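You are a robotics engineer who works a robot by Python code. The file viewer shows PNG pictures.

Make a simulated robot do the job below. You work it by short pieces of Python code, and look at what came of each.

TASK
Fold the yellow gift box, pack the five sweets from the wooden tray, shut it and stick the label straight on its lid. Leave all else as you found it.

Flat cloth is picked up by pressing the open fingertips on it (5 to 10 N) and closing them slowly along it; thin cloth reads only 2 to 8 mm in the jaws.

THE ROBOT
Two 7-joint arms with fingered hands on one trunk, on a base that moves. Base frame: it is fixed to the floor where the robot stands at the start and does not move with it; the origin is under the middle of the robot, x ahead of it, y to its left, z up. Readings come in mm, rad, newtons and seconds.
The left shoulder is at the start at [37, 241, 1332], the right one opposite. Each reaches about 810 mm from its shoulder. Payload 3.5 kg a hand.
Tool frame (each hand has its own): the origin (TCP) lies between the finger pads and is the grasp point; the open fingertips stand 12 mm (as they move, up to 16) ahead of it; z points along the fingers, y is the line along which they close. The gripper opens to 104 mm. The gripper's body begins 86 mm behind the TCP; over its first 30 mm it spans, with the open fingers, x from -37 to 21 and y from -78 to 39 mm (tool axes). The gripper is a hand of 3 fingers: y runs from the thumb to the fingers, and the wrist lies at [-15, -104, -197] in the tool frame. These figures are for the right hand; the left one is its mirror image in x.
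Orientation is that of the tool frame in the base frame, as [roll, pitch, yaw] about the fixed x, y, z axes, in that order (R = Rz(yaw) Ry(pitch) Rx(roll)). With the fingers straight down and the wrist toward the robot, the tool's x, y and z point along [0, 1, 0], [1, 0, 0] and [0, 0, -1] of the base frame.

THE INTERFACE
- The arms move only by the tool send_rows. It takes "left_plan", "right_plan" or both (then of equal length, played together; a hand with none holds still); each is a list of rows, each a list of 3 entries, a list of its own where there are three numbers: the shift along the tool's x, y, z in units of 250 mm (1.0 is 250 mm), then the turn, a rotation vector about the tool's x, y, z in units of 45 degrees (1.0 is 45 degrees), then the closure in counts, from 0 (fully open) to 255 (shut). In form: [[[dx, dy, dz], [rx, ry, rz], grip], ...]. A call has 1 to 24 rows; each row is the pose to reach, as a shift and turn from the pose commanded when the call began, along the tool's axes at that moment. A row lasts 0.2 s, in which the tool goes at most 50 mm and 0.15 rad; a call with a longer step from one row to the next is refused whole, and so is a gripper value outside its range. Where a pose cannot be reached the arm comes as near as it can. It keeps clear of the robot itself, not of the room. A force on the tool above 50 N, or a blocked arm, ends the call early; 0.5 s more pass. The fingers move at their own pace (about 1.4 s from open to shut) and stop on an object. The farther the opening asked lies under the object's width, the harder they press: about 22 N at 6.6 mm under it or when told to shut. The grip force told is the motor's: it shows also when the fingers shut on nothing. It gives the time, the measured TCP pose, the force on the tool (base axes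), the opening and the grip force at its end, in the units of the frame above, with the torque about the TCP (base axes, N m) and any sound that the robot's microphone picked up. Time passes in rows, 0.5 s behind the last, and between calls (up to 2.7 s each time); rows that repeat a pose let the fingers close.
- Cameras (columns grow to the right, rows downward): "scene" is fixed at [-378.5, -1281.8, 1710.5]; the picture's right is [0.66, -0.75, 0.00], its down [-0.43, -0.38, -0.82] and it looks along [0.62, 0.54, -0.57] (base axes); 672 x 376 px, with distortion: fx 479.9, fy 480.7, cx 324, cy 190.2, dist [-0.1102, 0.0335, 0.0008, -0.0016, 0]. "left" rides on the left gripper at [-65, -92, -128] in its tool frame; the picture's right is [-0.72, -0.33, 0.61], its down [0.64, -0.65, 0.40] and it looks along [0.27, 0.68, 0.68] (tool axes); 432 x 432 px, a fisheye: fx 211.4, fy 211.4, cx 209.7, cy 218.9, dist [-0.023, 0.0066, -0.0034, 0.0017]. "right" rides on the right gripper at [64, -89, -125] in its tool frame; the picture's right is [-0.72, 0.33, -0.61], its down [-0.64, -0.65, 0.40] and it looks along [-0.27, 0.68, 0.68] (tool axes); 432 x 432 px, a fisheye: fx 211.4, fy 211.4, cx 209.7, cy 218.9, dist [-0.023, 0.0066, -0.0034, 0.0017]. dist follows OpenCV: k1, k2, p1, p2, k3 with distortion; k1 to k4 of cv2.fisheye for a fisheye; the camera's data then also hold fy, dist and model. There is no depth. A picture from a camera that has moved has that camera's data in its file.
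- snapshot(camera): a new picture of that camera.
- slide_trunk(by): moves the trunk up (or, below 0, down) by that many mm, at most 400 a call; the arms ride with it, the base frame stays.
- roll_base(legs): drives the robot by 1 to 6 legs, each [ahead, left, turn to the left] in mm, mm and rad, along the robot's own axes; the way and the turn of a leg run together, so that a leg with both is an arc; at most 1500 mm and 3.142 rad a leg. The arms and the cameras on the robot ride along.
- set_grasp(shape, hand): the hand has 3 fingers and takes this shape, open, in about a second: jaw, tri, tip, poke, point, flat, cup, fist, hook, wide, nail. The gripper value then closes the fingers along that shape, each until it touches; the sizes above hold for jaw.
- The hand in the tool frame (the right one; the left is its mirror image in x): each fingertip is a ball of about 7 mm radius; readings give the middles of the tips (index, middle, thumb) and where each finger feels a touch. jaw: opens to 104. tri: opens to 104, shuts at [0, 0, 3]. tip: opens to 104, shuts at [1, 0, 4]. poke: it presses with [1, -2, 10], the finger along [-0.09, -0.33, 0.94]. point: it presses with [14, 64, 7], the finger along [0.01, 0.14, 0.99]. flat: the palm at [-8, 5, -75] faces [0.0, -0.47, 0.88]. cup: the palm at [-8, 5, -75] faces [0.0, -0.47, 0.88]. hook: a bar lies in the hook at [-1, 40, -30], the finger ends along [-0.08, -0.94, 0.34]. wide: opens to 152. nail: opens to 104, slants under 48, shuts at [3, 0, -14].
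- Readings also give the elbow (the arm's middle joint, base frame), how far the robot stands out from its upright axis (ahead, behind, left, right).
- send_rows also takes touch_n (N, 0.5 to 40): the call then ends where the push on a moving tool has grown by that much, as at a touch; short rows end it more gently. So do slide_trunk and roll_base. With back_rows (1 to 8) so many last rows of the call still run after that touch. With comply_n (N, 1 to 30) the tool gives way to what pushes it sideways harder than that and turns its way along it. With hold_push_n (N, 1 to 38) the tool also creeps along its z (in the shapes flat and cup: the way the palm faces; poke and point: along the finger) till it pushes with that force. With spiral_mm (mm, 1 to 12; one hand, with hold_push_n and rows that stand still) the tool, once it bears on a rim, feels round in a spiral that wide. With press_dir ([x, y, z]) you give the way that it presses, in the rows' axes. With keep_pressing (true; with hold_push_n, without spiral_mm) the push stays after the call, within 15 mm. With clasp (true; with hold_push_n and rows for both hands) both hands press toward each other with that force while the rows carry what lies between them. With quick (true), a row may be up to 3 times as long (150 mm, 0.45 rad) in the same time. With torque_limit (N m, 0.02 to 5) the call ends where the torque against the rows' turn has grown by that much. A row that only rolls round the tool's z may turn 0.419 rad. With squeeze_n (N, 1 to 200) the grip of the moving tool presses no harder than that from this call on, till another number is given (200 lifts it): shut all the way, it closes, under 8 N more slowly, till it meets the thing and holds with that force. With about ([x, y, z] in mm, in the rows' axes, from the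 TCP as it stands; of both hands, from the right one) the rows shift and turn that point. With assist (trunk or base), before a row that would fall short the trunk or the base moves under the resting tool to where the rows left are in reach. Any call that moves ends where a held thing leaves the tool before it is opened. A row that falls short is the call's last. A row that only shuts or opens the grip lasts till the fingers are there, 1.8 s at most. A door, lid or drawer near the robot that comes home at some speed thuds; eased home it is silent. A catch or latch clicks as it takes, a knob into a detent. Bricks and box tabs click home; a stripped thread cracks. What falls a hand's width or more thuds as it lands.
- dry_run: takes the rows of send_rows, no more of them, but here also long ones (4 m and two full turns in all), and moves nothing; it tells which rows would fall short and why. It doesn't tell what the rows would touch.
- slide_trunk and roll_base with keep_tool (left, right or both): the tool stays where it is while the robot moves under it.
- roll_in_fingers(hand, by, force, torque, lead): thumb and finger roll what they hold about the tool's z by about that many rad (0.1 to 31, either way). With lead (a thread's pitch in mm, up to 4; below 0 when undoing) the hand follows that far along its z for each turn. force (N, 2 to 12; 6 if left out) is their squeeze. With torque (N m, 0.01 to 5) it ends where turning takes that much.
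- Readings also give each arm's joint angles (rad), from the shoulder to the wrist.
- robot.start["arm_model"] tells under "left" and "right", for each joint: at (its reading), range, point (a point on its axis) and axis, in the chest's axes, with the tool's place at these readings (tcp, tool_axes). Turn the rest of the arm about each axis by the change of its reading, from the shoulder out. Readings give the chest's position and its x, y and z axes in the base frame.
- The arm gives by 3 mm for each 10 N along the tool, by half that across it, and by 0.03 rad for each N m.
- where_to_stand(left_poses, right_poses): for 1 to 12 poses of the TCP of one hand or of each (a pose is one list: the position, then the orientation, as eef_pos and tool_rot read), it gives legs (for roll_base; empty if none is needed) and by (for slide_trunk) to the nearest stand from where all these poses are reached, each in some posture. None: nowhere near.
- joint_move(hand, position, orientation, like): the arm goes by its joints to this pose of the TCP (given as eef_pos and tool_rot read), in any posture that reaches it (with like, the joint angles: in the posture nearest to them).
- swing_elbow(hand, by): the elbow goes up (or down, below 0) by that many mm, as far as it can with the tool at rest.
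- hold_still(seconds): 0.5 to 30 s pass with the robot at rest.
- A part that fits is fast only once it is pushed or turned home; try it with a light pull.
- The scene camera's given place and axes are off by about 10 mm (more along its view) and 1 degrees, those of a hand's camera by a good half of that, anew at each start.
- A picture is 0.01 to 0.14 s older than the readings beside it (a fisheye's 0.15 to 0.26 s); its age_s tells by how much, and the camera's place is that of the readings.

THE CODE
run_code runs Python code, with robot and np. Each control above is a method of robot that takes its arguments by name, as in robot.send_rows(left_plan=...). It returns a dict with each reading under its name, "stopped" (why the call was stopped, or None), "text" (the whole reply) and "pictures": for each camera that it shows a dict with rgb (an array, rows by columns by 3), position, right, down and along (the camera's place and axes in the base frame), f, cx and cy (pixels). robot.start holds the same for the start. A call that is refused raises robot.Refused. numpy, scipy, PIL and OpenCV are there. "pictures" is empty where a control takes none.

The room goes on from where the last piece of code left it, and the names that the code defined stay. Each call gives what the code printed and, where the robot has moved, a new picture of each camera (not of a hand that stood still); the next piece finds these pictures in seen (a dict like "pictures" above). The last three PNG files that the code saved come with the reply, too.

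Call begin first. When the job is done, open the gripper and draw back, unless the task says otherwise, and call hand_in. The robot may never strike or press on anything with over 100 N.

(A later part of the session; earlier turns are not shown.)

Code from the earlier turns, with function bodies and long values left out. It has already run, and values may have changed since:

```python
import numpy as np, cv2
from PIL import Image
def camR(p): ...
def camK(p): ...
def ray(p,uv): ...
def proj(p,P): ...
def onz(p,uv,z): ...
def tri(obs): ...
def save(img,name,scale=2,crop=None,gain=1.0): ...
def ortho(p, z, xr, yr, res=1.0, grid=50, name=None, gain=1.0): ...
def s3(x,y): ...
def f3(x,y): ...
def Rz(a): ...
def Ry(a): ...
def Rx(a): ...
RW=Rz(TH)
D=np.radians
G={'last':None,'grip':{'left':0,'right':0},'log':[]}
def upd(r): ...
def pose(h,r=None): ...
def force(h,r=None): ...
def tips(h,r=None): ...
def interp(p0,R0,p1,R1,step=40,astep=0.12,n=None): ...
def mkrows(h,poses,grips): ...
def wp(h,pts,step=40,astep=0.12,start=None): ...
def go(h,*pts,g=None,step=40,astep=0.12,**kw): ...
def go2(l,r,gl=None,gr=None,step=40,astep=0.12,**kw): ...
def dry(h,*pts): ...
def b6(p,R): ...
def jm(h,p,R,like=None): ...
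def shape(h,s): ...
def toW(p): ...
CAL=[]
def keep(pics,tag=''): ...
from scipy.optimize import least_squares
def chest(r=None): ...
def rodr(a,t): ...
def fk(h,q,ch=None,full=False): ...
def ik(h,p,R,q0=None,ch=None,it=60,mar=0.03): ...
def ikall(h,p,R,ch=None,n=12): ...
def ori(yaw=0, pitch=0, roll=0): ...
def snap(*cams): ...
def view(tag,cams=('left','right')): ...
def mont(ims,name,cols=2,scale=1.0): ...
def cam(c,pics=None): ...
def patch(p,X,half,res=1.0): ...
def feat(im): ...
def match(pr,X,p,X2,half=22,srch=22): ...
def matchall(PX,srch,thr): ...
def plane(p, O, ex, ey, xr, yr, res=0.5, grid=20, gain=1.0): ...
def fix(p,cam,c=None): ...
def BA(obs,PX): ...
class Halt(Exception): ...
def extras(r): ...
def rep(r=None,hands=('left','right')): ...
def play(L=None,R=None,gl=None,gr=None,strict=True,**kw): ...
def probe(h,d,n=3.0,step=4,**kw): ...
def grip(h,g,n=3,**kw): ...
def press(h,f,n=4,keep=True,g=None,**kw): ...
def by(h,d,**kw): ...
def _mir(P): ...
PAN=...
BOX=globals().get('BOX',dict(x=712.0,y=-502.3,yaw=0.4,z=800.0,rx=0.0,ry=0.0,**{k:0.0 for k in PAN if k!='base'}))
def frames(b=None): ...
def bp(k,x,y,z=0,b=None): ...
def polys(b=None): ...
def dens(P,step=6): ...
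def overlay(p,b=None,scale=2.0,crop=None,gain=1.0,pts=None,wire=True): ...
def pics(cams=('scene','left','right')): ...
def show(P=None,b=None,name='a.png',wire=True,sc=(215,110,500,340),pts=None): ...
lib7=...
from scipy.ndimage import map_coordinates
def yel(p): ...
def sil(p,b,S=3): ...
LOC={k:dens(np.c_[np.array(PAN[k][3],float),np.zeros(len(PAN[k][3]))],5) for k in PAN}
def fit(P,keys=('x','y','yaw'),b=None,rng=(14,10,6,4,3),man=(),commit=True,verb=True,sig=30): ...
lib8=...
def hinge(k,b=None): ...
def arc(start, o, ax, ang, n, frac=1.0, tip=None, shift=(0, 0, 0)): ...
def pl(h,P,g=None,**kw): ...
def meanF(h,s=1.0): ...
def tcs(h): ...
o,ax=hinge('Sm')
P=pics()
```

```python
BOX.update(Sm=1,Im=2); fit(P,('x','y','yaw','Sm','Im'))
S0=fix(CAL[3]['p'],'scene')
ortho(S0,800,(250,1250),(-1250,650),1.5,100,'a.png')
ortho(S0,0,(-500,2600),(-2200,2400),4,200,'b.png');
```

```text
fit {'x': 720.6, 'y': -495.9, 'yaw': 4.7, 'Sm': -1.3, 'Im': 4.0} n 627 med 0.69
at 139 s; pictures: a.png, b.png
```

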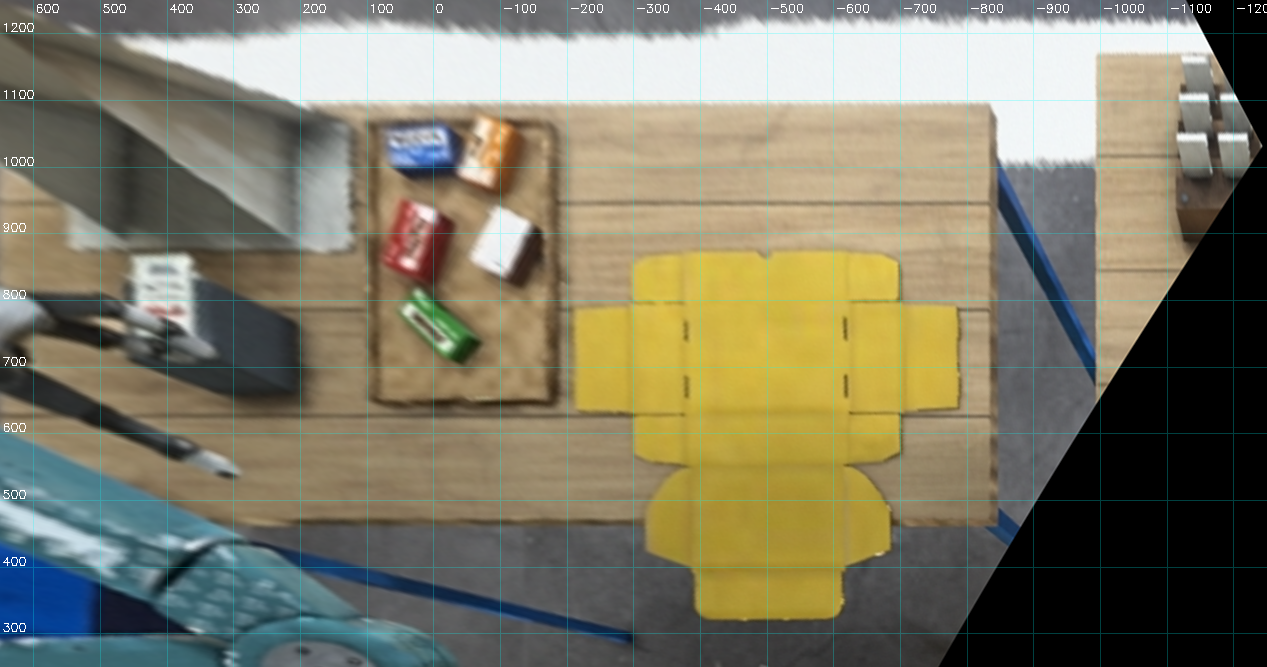

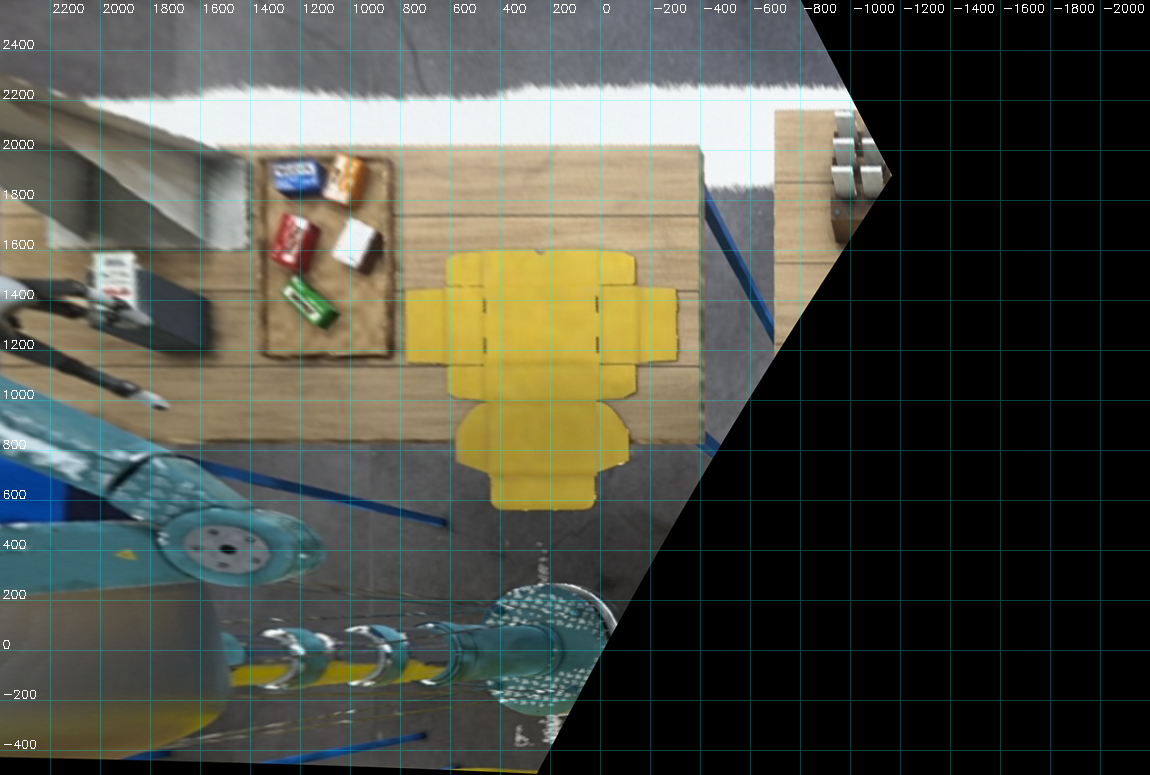

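```python
BOX.update(Sm=0,Im=1)
go2([pose('left')[0]+[0,0,40],bp('L',-215,0,40)],[pose('right')[0]+[0,-20,40],([520,-800,900],ori(40,30))])
r=probe('left',[0,0,-35],3,4); press('left',8); rep()
TH_N=np.array([0.,-37.5,-7.])
def at(tip,q,R): return (np.array(q,float)-R@np.array(tip,float),R)
Rr_=ori(BOX['yaw']+80,42)
print(G['last']['right_fingertips'])
q0=bp('T',-372,-135,-22); print(q0)
print(dry('right',at(TH_N,q0+[0,-40,80],Rr_),at(TH_N,q0,Rr_)))
```

```text
t=144.6 stop= {'left_mean force': [-0.63, 0.9, 6.3], 'left_still pressing with': 8, 'left_touch': [None, [9.1, 41.5, 12.1], [-3.6, -48.4, 11.6]], 'right_mean force': [0.21, -0.18, -0.08]}
  L [ 503.4 -514.4  814.9] z [ 0.01 -0.01 -1.  ] y [ 0.71 -0.71  0.01] F [-1.4  0.9  7.9] gap 72.6 gf 0.1
  R [ 519.  -796.8  898.7] z [ 0.39  0.32 -0.86] y [0.66 0.56 0.5 ] F [ 0.5 -0.3 -0.3] gap 58.7 gf 0.1
[[0.0, 36.6, -6.2], [-9.1, -3.7, -46.6], [-0.4, -37.4, -7.4]]
[ 361.08200669 -661.22331072  780.        ]
every row is in reach
right fingertips at the last pose, as now bent (base frame): [[156.0, -692.0, 830.0], [141.0, -748.0, 834.0], [134.0, -743.0, 782.0]]
at 145 s; pictures: scene, right, left
```

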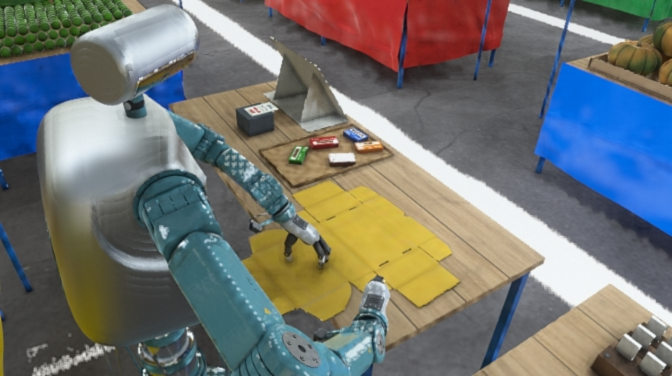

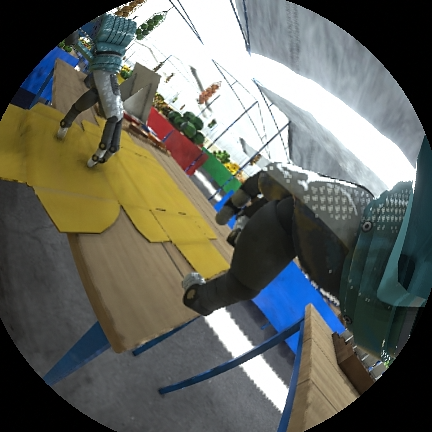

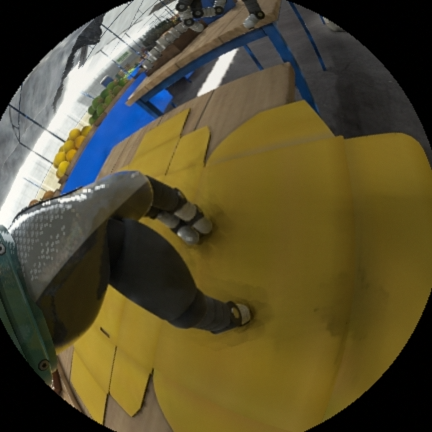

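```python
go('right',at(TH_N,q0+[0,-40,80],Rr_),at(TH_N,q0,Rr_),at(TH_N,bp('T',-372,-100,-18),Rr_),step=25)
def Tpt(a,r=51,y=-100,off=-8.5): return bp('T',-321-r,y,off,dict(BOX,T=a))
for a in (0,8,16,24,32,45):
    go('right',at(TH_N,Tpt(a),Rr_),step=5); F=meanF('right',1.5); print(a,np.round(F,2),tcs('right'))
P=pics(); BOX['T']=45; fit(P,('x','y','yaw','T')); show(P,name='a.png',sc=None)
go('right',at(TH_N,Tpt(0,off=-12),Rr_),step=8); meanF('right')
P=pics(); BOX['T']=25; fit(P,('T',)); show(P,name='b.png',sc=None);
```

```text
0 [ 0.14 -0.04 -1.01] [None, None, array([ 0.5, -7.8,  7.9])]
8 [-0.53  1.   -2.61] [None, None, array([ 1.1, -6.6,  6.6])]
16 [-0.19 -0.63 -3.38] [None, None, array([ 0.5, -7.2,  4.9])]
24 [-1.56 -1.8  -3.95] [None, None, array([ 2.2, -8. ,  6.4])]
32 [-1.31 -1.05 -4.14] [None, None, array([ 3.4, -5.4,  5. ])]
45 [-3.15 -2.1  -3.8 ] [None, None, array([ 3.2, -4.7,  5.6])]
fit {'x': 723.7, 'y': -492.6, 'yaw': 6.5, 'T': 35.1} n 651 med 0.89
fit {'T': 17.3} n 801 med 1.23
at 165 s; pictures: scene, right, a.png, b.png
```

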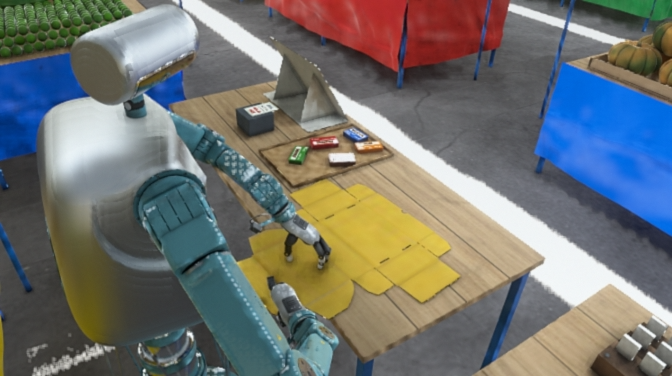

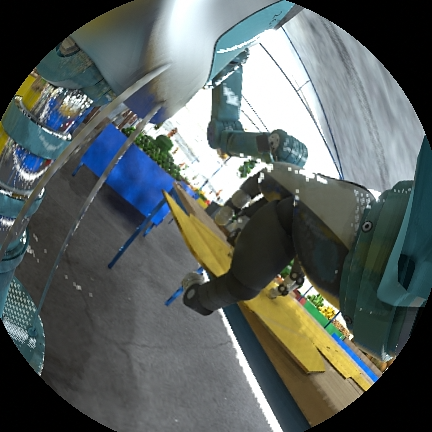

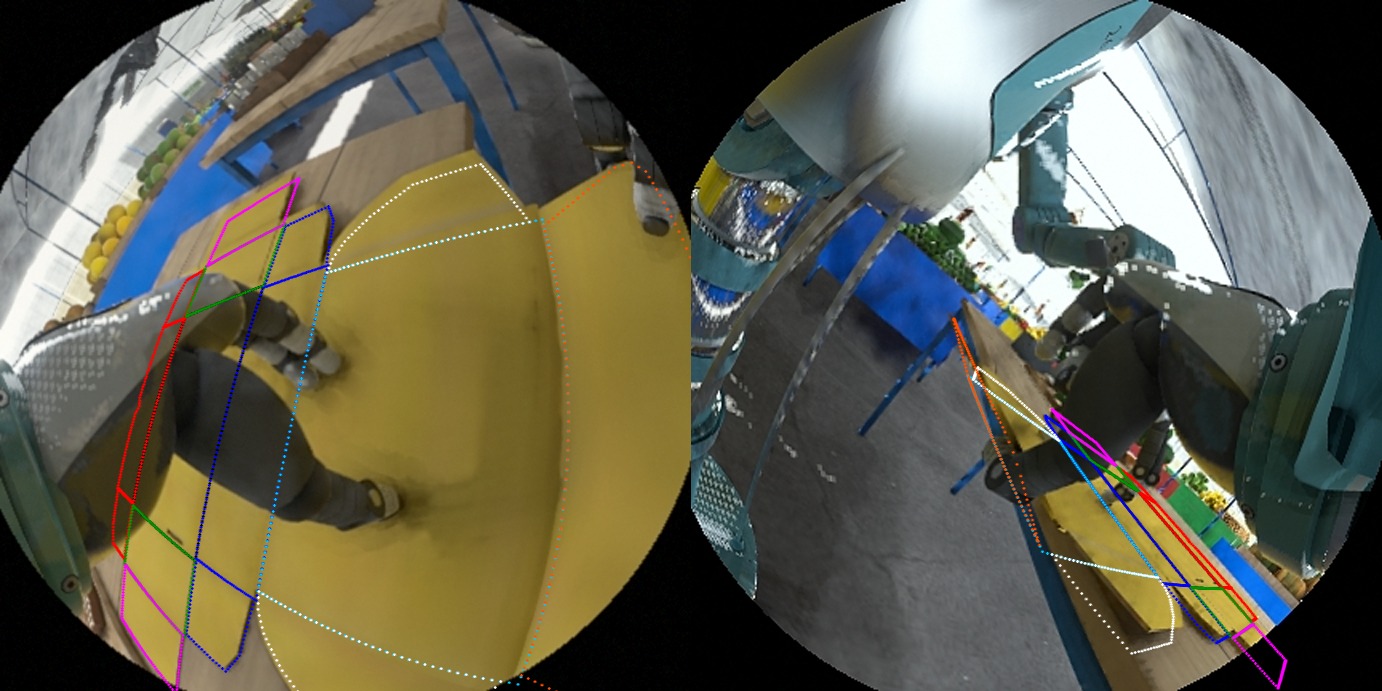

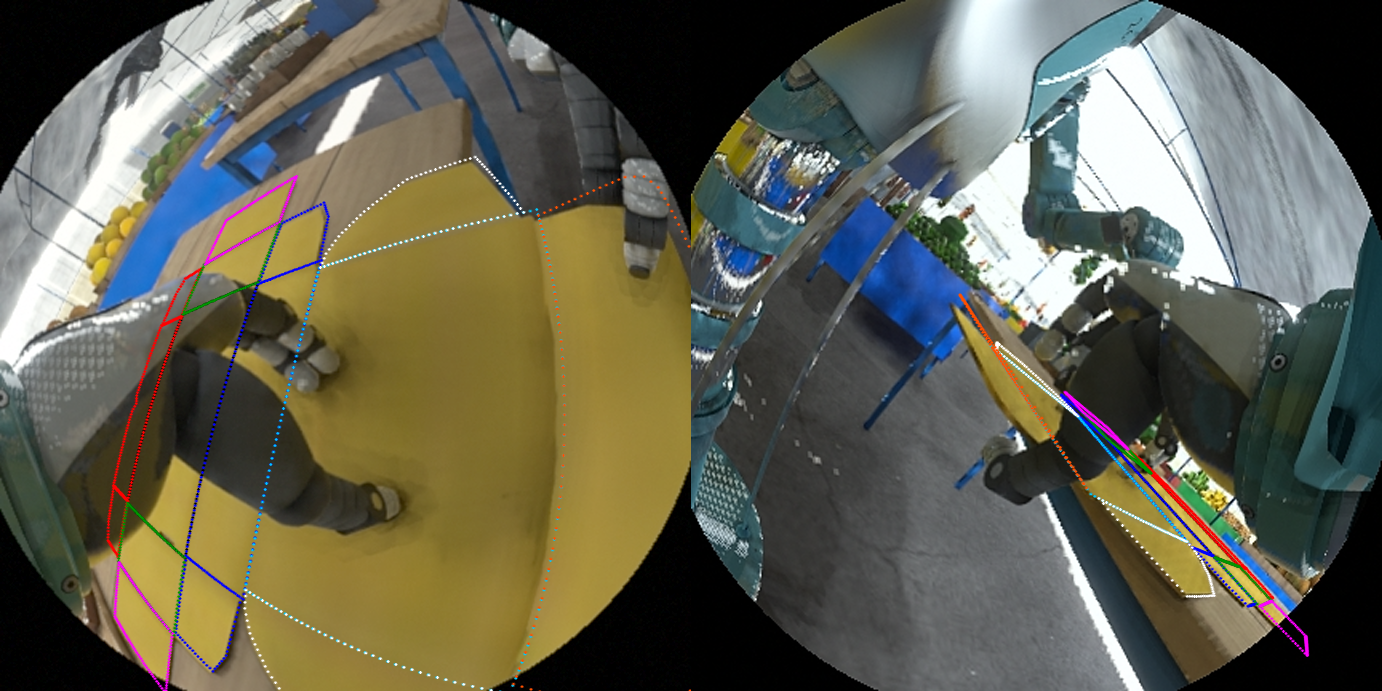

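```python
BOX['T']=3; fit(P,('x','y','yaw','T'))
press('left',25); rep(hands=['left'])
for a in (10,20,30,45,60,75,90,105,120):
    go('right',at(TH_N,Tpt(a,y=-99),Rr_),step=5); F=meanF('right',1.0); n=np.array([np.sin(D(a)),0,np.cos(D(a))]); print(a,np.round(F,2),'n',round(-F@n,2),tcs('right'))
P=pics(); BOX['T']=115; fit(P,('x','y','yaw','T')); show(P,name='a.png',sc=None);
```

```text
fit {'x': 721.0, 'y': -486.0, 'yaw': 7.2, 'T': 7.4} n 877 med 0.93
t=166.8 stop= {'left_mean force': [-0.22, 3.65, 21.79], 'left_still pressing with': 25, 'left_touch': [None, [9.3, 41.6, 11.4], [-3.4, -50.5, 9.9]], 'right_mean force': [0.07, -0.36, -0.18]}
  L [ 505.4 -513.5  814.1] z [ 0.01 -0.   -1.  ] y [ 0.71 -0.7   0.01] F [-2.8  4.6 25.6] gap 68.1 gf 0.2
10 [ 0.22 -0.58 -1.65] n 1.59 [None, None, array([ 1.6, -4.3,  6.8])]
20 [ 0.73  0.56 -3.46] n 3.0 [None, None, array([ 2.5, -6.3,  6.2])]
30 [ 0.29 -0.23 -5.42] n 4.55 [None, None, array([ 4.1, -5.3,  5.1])]
45 [-0.96  0.1  -5.94] n 4.88 [None, None, array([ 4.7, -4.6,  3.6])]
60 [-1.64 -0.93 -4.42] n 3.63 [None, None, array([ 4.5, -3.9,  2.5])]
75 [-3.05 -1.27 -4.33] n 4.06 [None, None, array([ 5.8, -2.2,  1.7])]
90 [-3.47 -1.63 -2.38] n 3.47 [None, None, array([6.1, 0.1, 0.7])]
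105 [-3.73 -2.32 -1.17] n 3.3 [None, None, array([ 6. ,  1.1, -1.2])]
120 [-4.22 -0.41  1.14] n 4.22 [None, None, array([ 4.8,  3.3, -5.4])]
fit {'x': 727.0, 'y': -485.6, 'yaw': 7.3, 'T': 111.9} n 1026 med 0.88
at 185 s; pictures: scene, right, a.png
```

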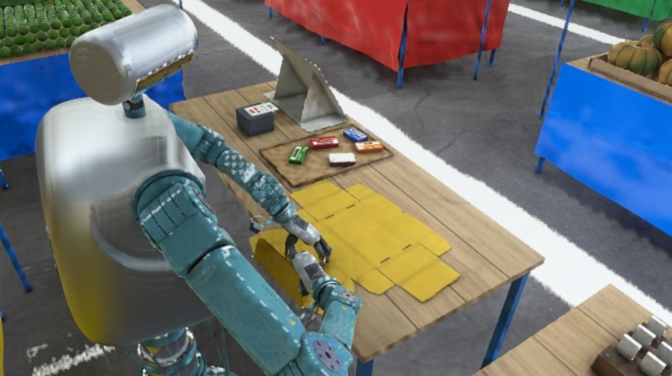

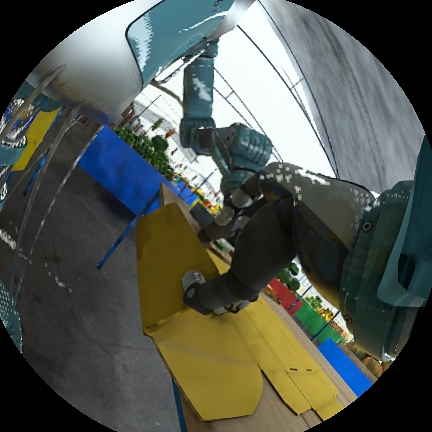

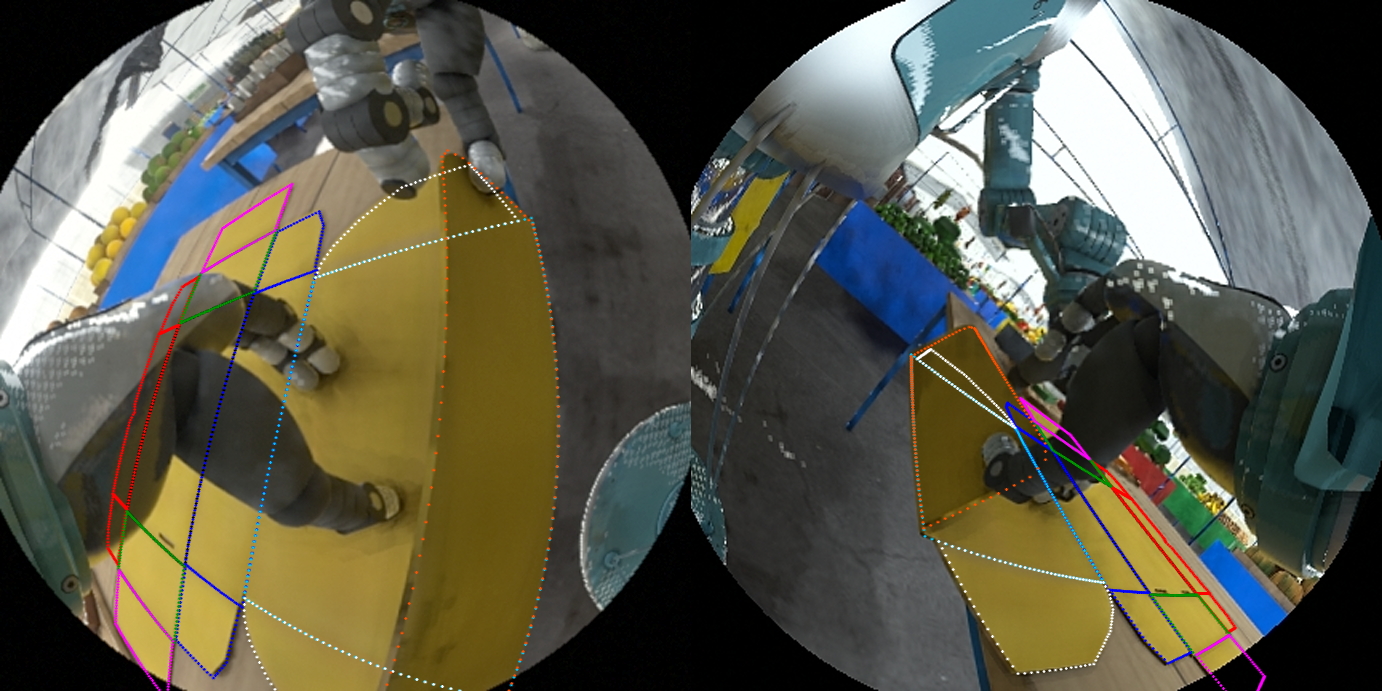

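```python
for a in (105,95,85,75,65,55,45,35):
    go('right',at(TH_N,Tpt(a,y=-99),Rr_),step=5); F=meanF('right',0.6); n=np.array([np.sin(D(a)),0,np.cos(D(a))]); print(a,'n',round(-F@n,2),tcs('right'))
    if tcs('right')[2] is None: break
go('right',at(TH_N,Tpt(a-15,y=-140),Rr_),step=10)
P=pics(); BOX['T']=a+5; fit(P,('x','y','yaw','T'))
upd(robot.hold_still(seconds=20)); P=pics(); fit(P,('x','y','yaw','T')); show(P,name='a.png',sc=None);
```

```text
105 n 2.52 [None, None, array([ 6.7,  3.4, -4.3])]
95 n 1.11 [None, None, array([ 8.2, -0.6, -0.8])]
85 n 1.2 [None, None, array([ 7.2,  0.2, -0.4])]
75 n 0.13 [None, None, None]
fit {'x': 723.8, 'y': -487.1, 'yaw': 7.3, 'T': 81.7} n 965 med 0.91
fit {'x': 725.5, 'y': -487.3, 'yaw': 7.2, 'T': 80.6} n 975 med 0.91
at 213 s; pictures: scene, right, a.png
```

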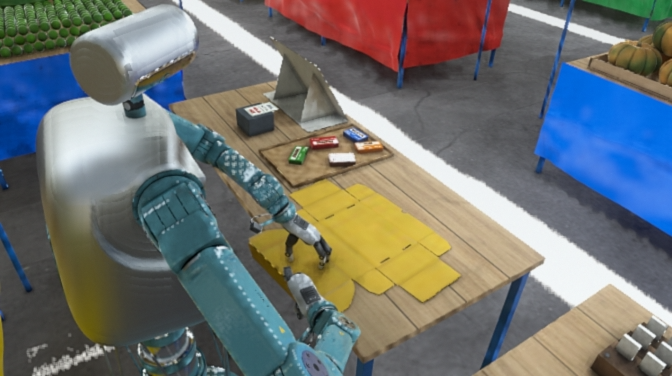

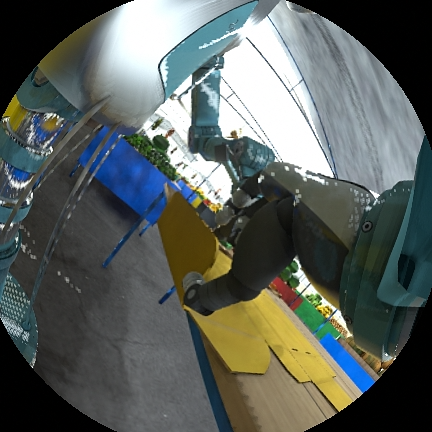

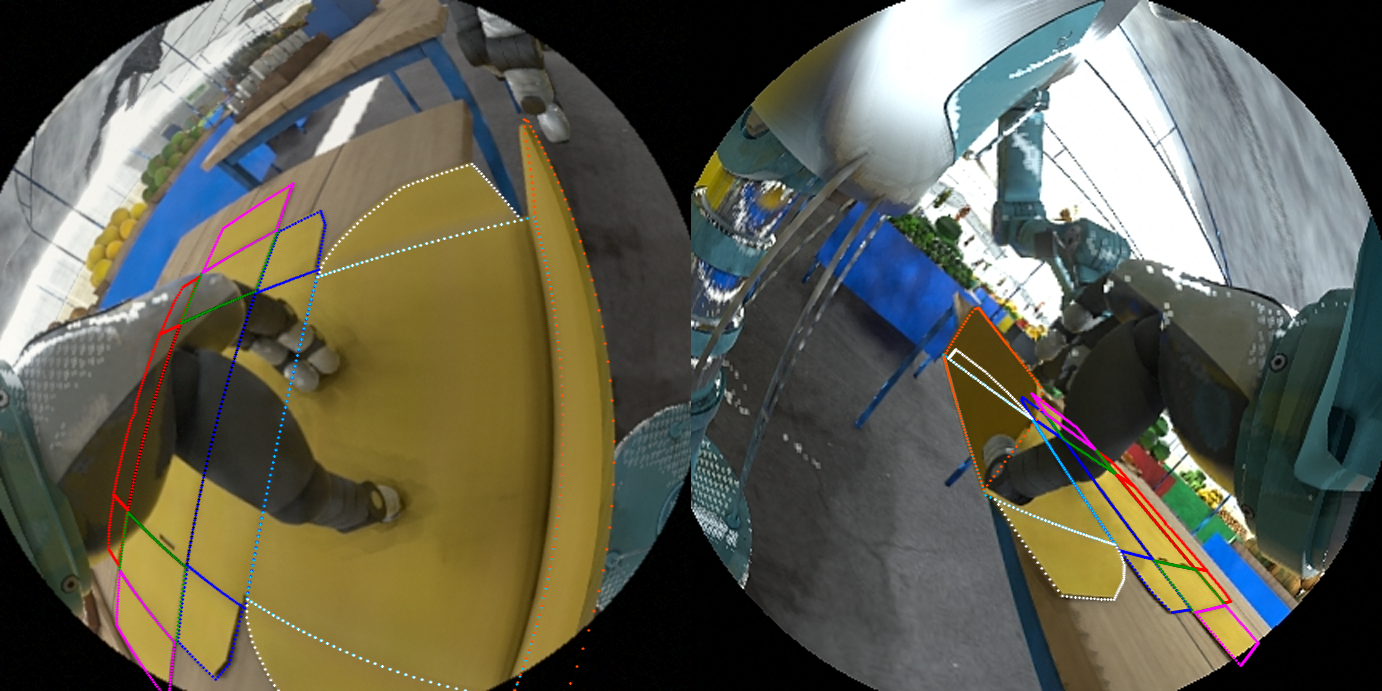

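```python
lib9=r'''
def _chain(pts,rs,step=12):
    out=[]
    for i in range(len(pts)-1):
        a,b=np.array(pts[i],float),np.array(pts[i+1],float); n=max(1,int(np.linalg.norm(b-a)/step))
        for t in np.arange(n+(i==len(pts)-2))/n: out.append(np.r_[a+(b-a)*t,rs[i]+(rs[i+1]-rs[i])*t])
    return out
def hand_sph(h,sh,g=0):
    S={}
    S['body']=_chain([(-3,22,-88),(-5,-5,-103),(-8,-35,-125),(-12,-65,-155),(-15,-104,-197)],[20,25,32,42,48])
    S['cam']=_chain([(10,-70,-150),(66,-95,-135)],[12,22])
    KI,KM,KT=(7,30,-78),(-12,32,-78),(5,-25,-95); rf=[10,9,8,7]; rt=[17,15,9,7]
    cur=[KM,(-10,28,-32),(-10,4,-33),(-9.5,-4,-47)]
    if sh in('jaw','tip','tri','wide'):
        t=g/255.; o=59*(1-t)+7*t
        if sh=='wide': o=85*(1-t)+7*t
        def fi(x,K): return [K,(x,50*(1-t)+34*t+(o-59 if o>59 else 0)*.6,-34),(x,o-4*(1-t)+12*t,-11),(x,o,4)]
        I=fi(6,KI); M=fi(-11,KM) if sh!='tip' else cur; T=[KT,(2,-o*0.45-24,-58),(0,-o+5*(1-t)-9*t,-16),(0,-o,3)]
    elif sh=='nail':
        o=np.interp(g,[0,110,150,255],[57,37,29,5]); z=np.interp(g,[0,100,150],[3,-3,-15]); s=np.interp(g,[0,100,150],[0,.55,1])
        I=[KI,(3,o*.7+38*s+10*(1-s),-37),(1,o+17*s,z-15+9*s),(1,o,z)]; M=cur; T=[KT,(2,-o*.45-30,-58),(0,-o-20*s,z-20+14*s),(0,-o,z)]
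    elif sh=='poke':
        I=[KI,(4,18,-33),(3,8,-11),(2.6,0.4,3)]; M=[KM,(-10,30,-32),(-10,4,-33),(-9.5,-4,-47)]; T=[KT,(5,-33,-55),(5,-20,-25),(5.7,-2.5,-41)]
    elif sh=='point':
        I=[KI,(11,53,-38),(13,59,-14),(14,63,0)]; M=cur; T=[KT,(12,-18,-52),(16,10,-27),(17.7,31,-27)]
    elif sh=='flat':
        I=[KI,(9,64,-49),(11,84,-35),(12.2,96,-23.6)]; M=[KM,(-11,72,-48),(-11,93,-33),(-11,107,-19)]; T=[KT,(22,10,-75),(35,40,-58),(41,57,-46.6)]
    S['index']=_chain(I,rf,8); S['middle']=_chain(M,rf,8); S['thumb']=_chain(T,rt,8)
    S={k:np.array(v) for k,v in S.items()}
    if h=='left':
        for v in S.values(): v[:,0]*=-1
    return S
def robot_sph(h,p,R,sh,g=0,q=None,ch=None):
    S={k:np.c_[v[:,:3]@R.T+p,v[:,3]] for k,v in hand_sph(h,sh,g).items()}
    if q is not None:
        _,_,pts,_=fk(h,q,ch,True); S['fore']=np.array(_chain([pts[5],pts[3]],[42,52],25)); S['upper']=np.array(_chain([pts[3],pts[1]],[55,62],30))
    return S
def pdist(X,k,T):
    R,t=T[k]; L=(X-t)@R; P=np.array(PAN[k][3],float); A=P; B=np.roll(P,-1,0); d=B-A
    w=L[:,None,:2]-A[None]; tt=np.clip((w*d).sum(2)/(d*d).sum(1),0,1); e=np.linalg.norm(w-tt[...,None]*d,axis=2).min(1)
    y=L[:,1][:,None]; x=L[:,0][:,None]
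    ins=(((A[:,1]>y)!=(B[:,1]>y))&(x<A[:,0]+(y-A[:,1])*d[:,0]/np.where(d[:,1]==0,1e-9,d[:,1]))).sum(1)%2==1
    return np.hypot(np.where(ins,0,e),L[:,2])-1.5
OBST={'table':((470,-835,740),(1095,640,800)),'table2':((380,-1800,740),(1180,-995,805)),'cans':((850,-1400,800),(1180,-1100,900)),
      'tray':((640,-187,800),(1070,100,835)),'disp':((650,195,800),(775,310,880)),'stand':((860,115,800),(1090,560,1060))}
def bdist(X,lo,hi):
    d=np.maximum(np.array(lo)-X,X-np.array(hi)); return np.linalg.norm(np.maximum(d,0),axis=1)+np.minimum(d.max(1),0)
def check(h,poses,sh=None,g=None,boxes=None,thr=10,ch=None,q0=None,other=True,skip=()):
    sh=sh or G['last'][h+'_shape']; g=G['grip'][h] if g is None else g; q=q0; res={}; worst=(0,0,-1); mm=9
    o='left' if h=='right' else 'right'
    if other is True: other=robot_sph(o,*pose(o),G['last'][o+'_shape'],G['grip'][o],G['last'][o+'_joint angles'])
    cp,cR=ch or chest()
    for i,(p,R) in enumerate(poses):
        q,e,a=ik(h,np.array(p,float),R,q,ch)
        if e+a*200>worst[0]+worst[1]*200: worst=(e,a,i)
        b=BOX if boxes is None else (boxes[i] if isinstance(boxes,list) else boxes); T=frames(b)
        for part,S in robot_sph(h,np.array(p,float),R,sh,g if np.isscalar(g) else g[i],q,ch).items():
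            ds={k:(pdist(S[:,:3],k,T)-S[:,3]).min() for k in PAN}
            for k,(lo,hi) in OBST.items(): ds[k]=(bdist(S[:,:3],lo,hi)-S[:,3]).min()
            if part not in('upper',): ds['torso']=(bdist((S[:,:3]-cp)@cR,(-120,-130,-370),(110,130,30))-S[:,3]-40).min()
            if other:
                O=np.vstack(list(other.values())); ds['other']=(np.linalg.norm(S[:,None,:3]-O[None,:,:3],axis=2)-S[:,3:4]-O[None,:,3]).min()
            for k,d in ds.items():
                if d<thr and k not in skip and d<res.get((part,k),(1e9,))[0]: res[(part,k)]=(d,i)
    print(h,'n',len(poses),'ik worst %.1fmm %.3f @%d'%worst,'q',np.round(q,2),'|',', '.join('%s-%s %.0f@%d'%(a,b,d,i) for (a,b),(d,i) in sorted(res.items(),key=lambda x:x[1][0])))
    return q
def at(tip,q,R): return (np.array(q,float)-R@np.array(tip,float),R)
def mir(h,v):
    v=np.array(v,float)
    if h=='left': v[0]*=-1
    return v
'''
open('lib9.py','w').write(lib9); exec(lib9)
cp,cR=chest()
box=np.array([[x,y,z] for x in (-160,150) for y in (-170,170) for z in(-410,70)],float)
pts=np.vstack([np.array([[150,y,z] for y in np.arange(-170,171,34) for z in(-410,-300,-200,-100)],float)])@cR.T+cp
print(np.round(pts[[0,20]]))
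Image.fromarray(overlay(P['right'],scale=1.6,pts=pts)).save('a.png'); Image.fromarray(overlay(P['scene'],scale=1.6,pts=pts)).save('b.png')
```

```text
[[ 252. -653.  810.]
 [ 252. -483.  810.]]
at 213 s; pictures: a.png, b.png
```

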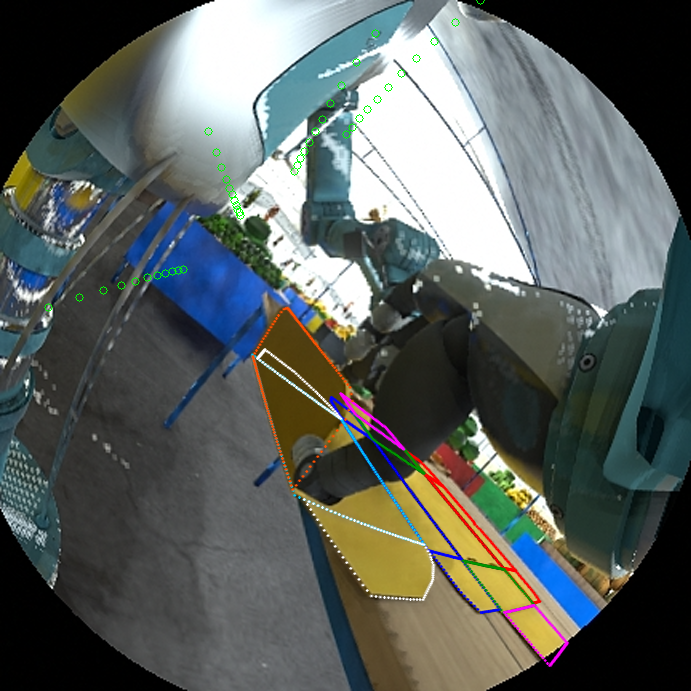

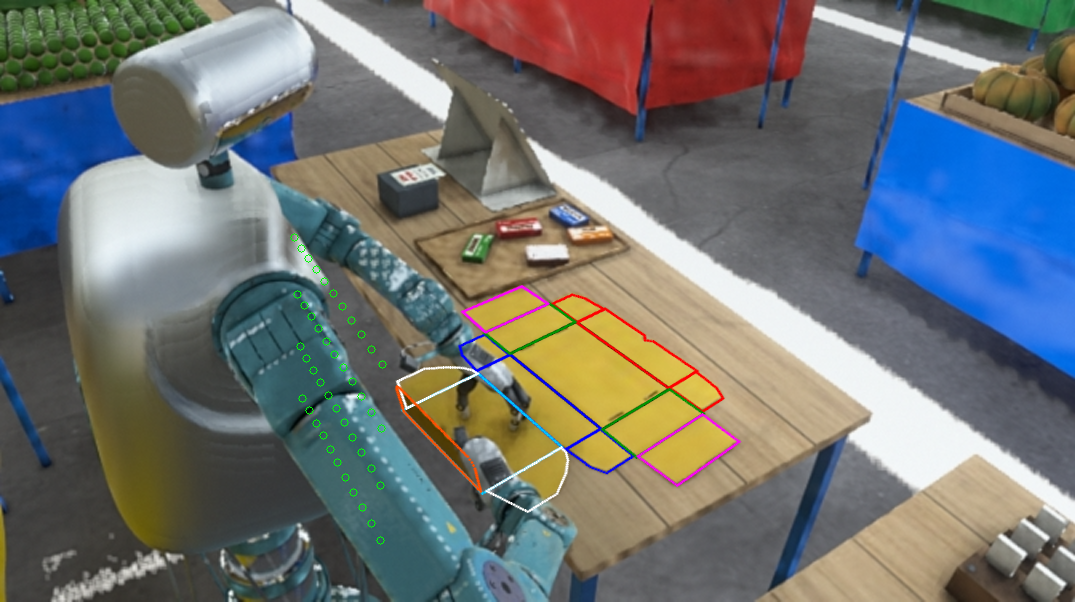

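```python
go('right',pose('right')[0]+[0,-80,40],([420,-800,930],ori(80,10)))
shape('right','flat')
tl=bp('B',-122,10,0); Rl=ori(-80+BOX['yaw'],0)
Pl=wp('left',[pose('left')[0]+[0,0,30],(tl+[0,0,40],Rl)]); check('left',Pl,g=40)
pl('left',Pl,g=40)
probe('left',[0,0,-35],3,4); press('left',10); rep()
P=pics(); fit(P); print(np.round(tips('left')))
```

```text
left n 6 ik worst 0.1mm 0.000 @5 q [ 1.2   0.35 -1.5   1.38  1.34 -0.77 -0.31] | 
t=220.6 stop= {'left_mean force': [-0.52, 1.27, 7.14], 'left_still pressing with': 10, 'left_touch': [None, [10.1, 51.0, 12.2], None], 'right_mean force': [0.0, -0.04, 0.03]}
  L [ 602.6 -492.4  813.1] z [ 0.   -0.01 -1.  ] y [ 0.3  -0.95  0.01] F [-1.7  1.1 11.7] gap 83.8 gf 0.0
  R [ 419.2 -800.   928.7] z [ 0.03  0.17 -0.98] y [0.17 0.97 0.18] F [ 0.1  0.4 -0.6] gap 0.0 gf 0.0
fit {'x': 726.8, 'y': -486.6, 'yaw': 7.3} n 844 med 0.67
[[ 612. -542.  809.]
 [ 628. -536.  810.]
 [ 587. -444.  810.]]
at 221 s; pictures: scene, right, left
```

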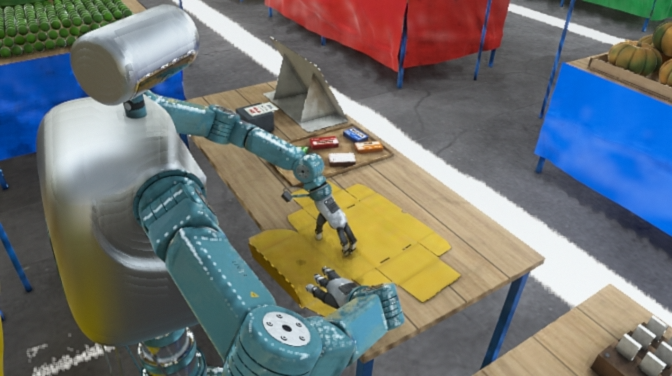

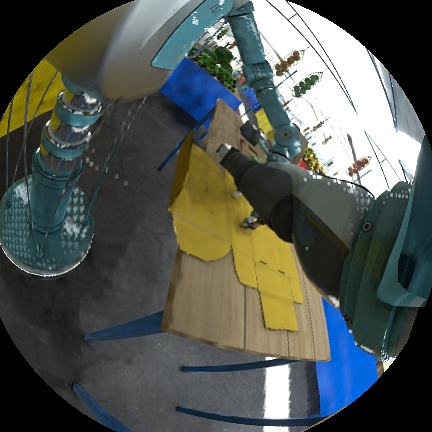

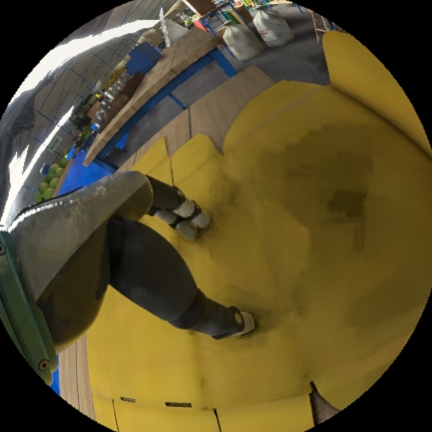

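```python
p,R=pose('left'); go('left',(p,ori(-72.7,-1.8)),hold_push_n=10,keep_pressing=True); press('left',10); rep(hands=['left'])
p0=pose('left')[0]
r=upd(robot.roll_base(legs=[[-90,-50,0]])); rep()
d=pose('left')[0]-p0; BOX['x']+=d[0]; BOX['y']+=d[1]
P=pics(); fit(P)
def drag(h,x,y,yaw,f=10,step=15,astep=0.08,keep=True):
    p,R=pose(h); c0=np.array([BOX['x'],BOX['y'],p[2]]); c1=np.array([x,y,p[2]]); da=D(yaw-BOX['yaw'])
    n=int(max(2,np.ceil(abs(da)/astep),np.ceil((np.linalg.norm(c1-c0)+abs(da)*np.linalg.norm(p-c0))/step)))
    Ps=[(c0+(c1-c0)*t+Rz(da*t)@(p-c0),Rz(da*t)@R) for t in np.arange(1,n+1)/n]
    kw=dict(hold_push_n=f); 
    if keep: kw['keep_pressing']=True
    r=pl(h,Ps+[Ps[-1]],**kw); BOX.update(x=x,y=y,yaw=yaw); return r
drag('left',626,-540,0); rep(hands=['left'])
P=pics(); fit(P); show(P,sc=None);
```

```text
t=222.3 stop= {'left_mean force': [-1.08, 2.95, 11.42], 'left_still pressing with': 10, 'left_touch': [None, [9.6, 52.3, 12.1], None], 'right_mean force': [-0.01, -0.17, 0.19]}
  L [ 602.3 -491.   817.4] z [-0.01  0.03 -1.  ] y [ 0.3  -0.95 -0.03] F [-2.3  2.3  9.2] gap 84.9 gf 0.1
t=224.1 stop= {'left_touch': [None, [11.2, 55.5, 12.2], None]}
  L [ 512.9 -544.3  816.3] z [-0.01  0.03 -1.  ] y [ 0.3  -0.95 -0.03] F [ 0.9 -2.2  7.9] gap 86.4 gf 0.0
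  R [ 330.3 -849.5  929.6] z [ 0.03  0.17 -0.98] y [0.17 0.97 0.18] F [ 0.   0.2 -0.7] gap 0.0 gf 0.1
fit {'x': 666.5, 'y': -494.1, 'yaw': 9.0} n 149 med 1.07
t=226.0 stop= {'left_still pressing with': 10, 'left_touch': [None, [8.6, 52.9, 11.8], None]}
  L [ 470.2 -565.4  815.6] z [ 0.01  0.01 -1.  ] y [ 0.15 -0.99 -0.01] F [ 3.3  3.1 11. ] gap 84.8 gf 0.0
fit {'x': 649.4, 'y': -565.7, 'yaw': -9.9} n 103 med 1.13
at 226 s; pictures: scene, right, left, a.png
```

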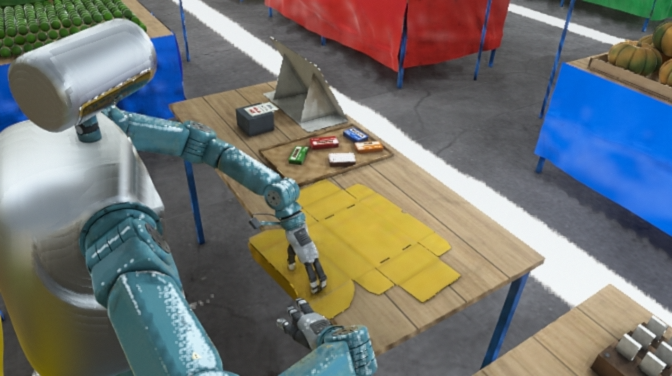

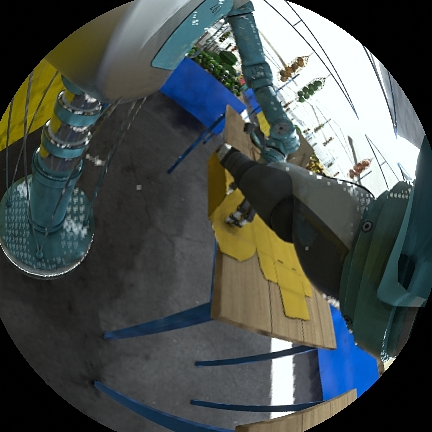

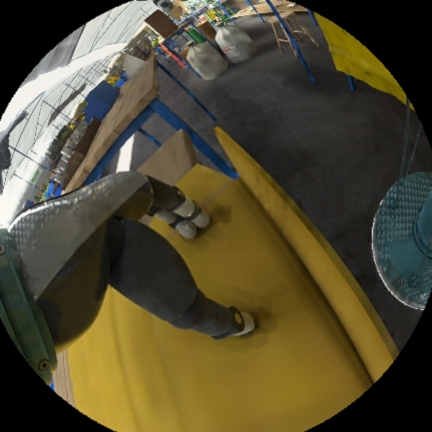

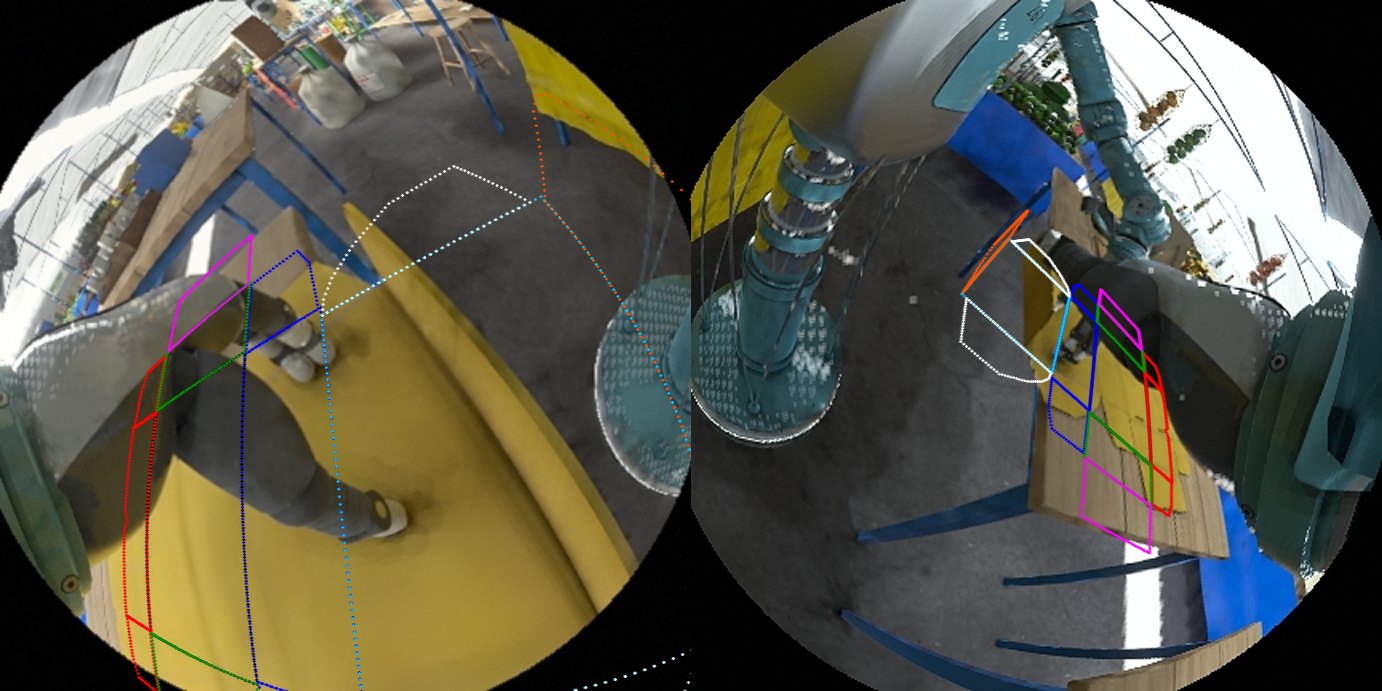

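```python
BOX.update(x=726.8,y=-486.6,yaw=7.3); fit(P)
by('left',[40,0,50]); shape('left','wide'); print(G['last']['left_fingertips'])
go('left',(bp('B',-122,0,30),ori(-80+BOX['yaw'],0)))
probe('left',[0,0,-40],3,4); press('left',8); rep(hands=['left']); print(np.round(tips('left'),1),tcs('left'),G['last']['left_ft_torque'])
b0=dict(BOX)
drag('left',BOX['x']-20,BOX['y']-10,BOX['yaw'],8,step=5); rep(hands=['left']); print(tcs('left'))
P=pics(); b1=fit(P,commit=False); b2=fit(P,b=b0,commit=False)
```

```text
fit {'x': 723.4, 'y': -486.5, 'yaw': 7.3} n 727 med 0.92
[[-7.1, 81.0, -13.4], [11.2, 81.1, -11.2], [-0.2, -83.5, -12.5]]
t=232.6 stop= {'left_mean force': [-0.17, 1.14, 5.41], 'left_still pressing with': 8, 'left_touch': [None, [10.4, 88.5, -6.9], [0.2, -84.1, -8.4]], 'right_mean force': [0.19, -0.07, -0.05]}
  L [ 604.7 -502.8  795.2] z [ 0.   -0.01 -1.  ] y [ 0.3  -0.95  0.01] F [-1.9  1.4  8.9] gap 151.6 gf 0.0
[[ 622.9 -582.4  809.6]
 [ 640.2 -578.7  809.9]
 [ 579.7 -422.7  809. ]] [None, array([ 0.8, -5.5, -6.8]), array([ 0.3,  0.3, -6.4])] [-0.33, -0.04, 0.02]
t=234.1 stop= {'left_still pressing with': 8, 'left_touch': [None, [9.8, 87.9, -7.2], [0.2, -83.5, -8.6]]}
  L [ 586.4 -512.1  794.7] z [ 0.01 -0.02 -1.  ] y [ 0.3  -0.95  0.02] F [2.7 0.9 8.2] gap 151.8 gf 0.0
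[None, array([-0.3, -3.6, -7.2]), array([ 0.7, -0.8, -7.2])]
fit {'x': 724.1, 'y': -486.6, 'yaw': 7.5} n 832 med 0.77
fit {'x': 724.1, 'y': -486.6, 'yaw': 7.5} n 832 med 0.77
at 234 s; pictures: scene, left
```

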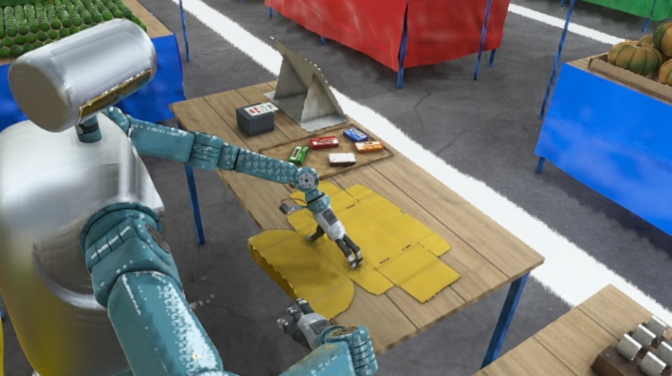

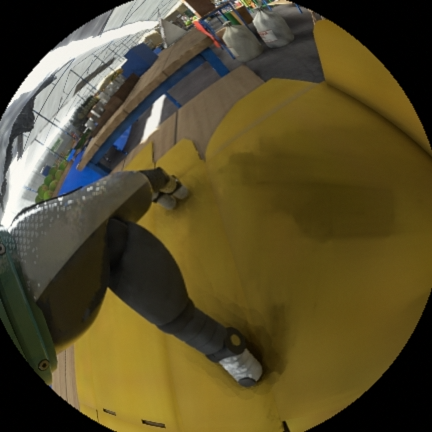

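```python
by('left',[0,0,80]); shape('left','jaw')
fit(P,('x','y','yaw','T'))
Rl=ori(BOX['yaw'],90-BOX['T']); q=bp('T',-321-45,0,0)
Pl=wp('left',[([520,-450,930],ori(-35,0)),(q-Rl[:,2]*70,Rl),(q,Rl)],step=30); check('left',Pl,g=150)
pl('left',Pl,g=150); rep(hands=['left'])
P=show(sc=None)
```

```text
fit {'x': 723.5, 'y': -486.2, 'yaw': 7.6, 'T': 83.6} n 847 med 0.85
left n 16 ik worst 0.0mm 0.000 @6 q [ 1.15  0.2  -1.83  1.98  0.27 -1.8   1.97] | 
t=239.5 stop= 
  L [ 400.8 -527.8  845.7] z [ 0.11  0.02 -0.99] y [0.98 0.13 0.11] F [ 0.1  0.3 -0.6] gap 42.0 gf 0.0
at 240 s; pictures: scene, left, a.png
```

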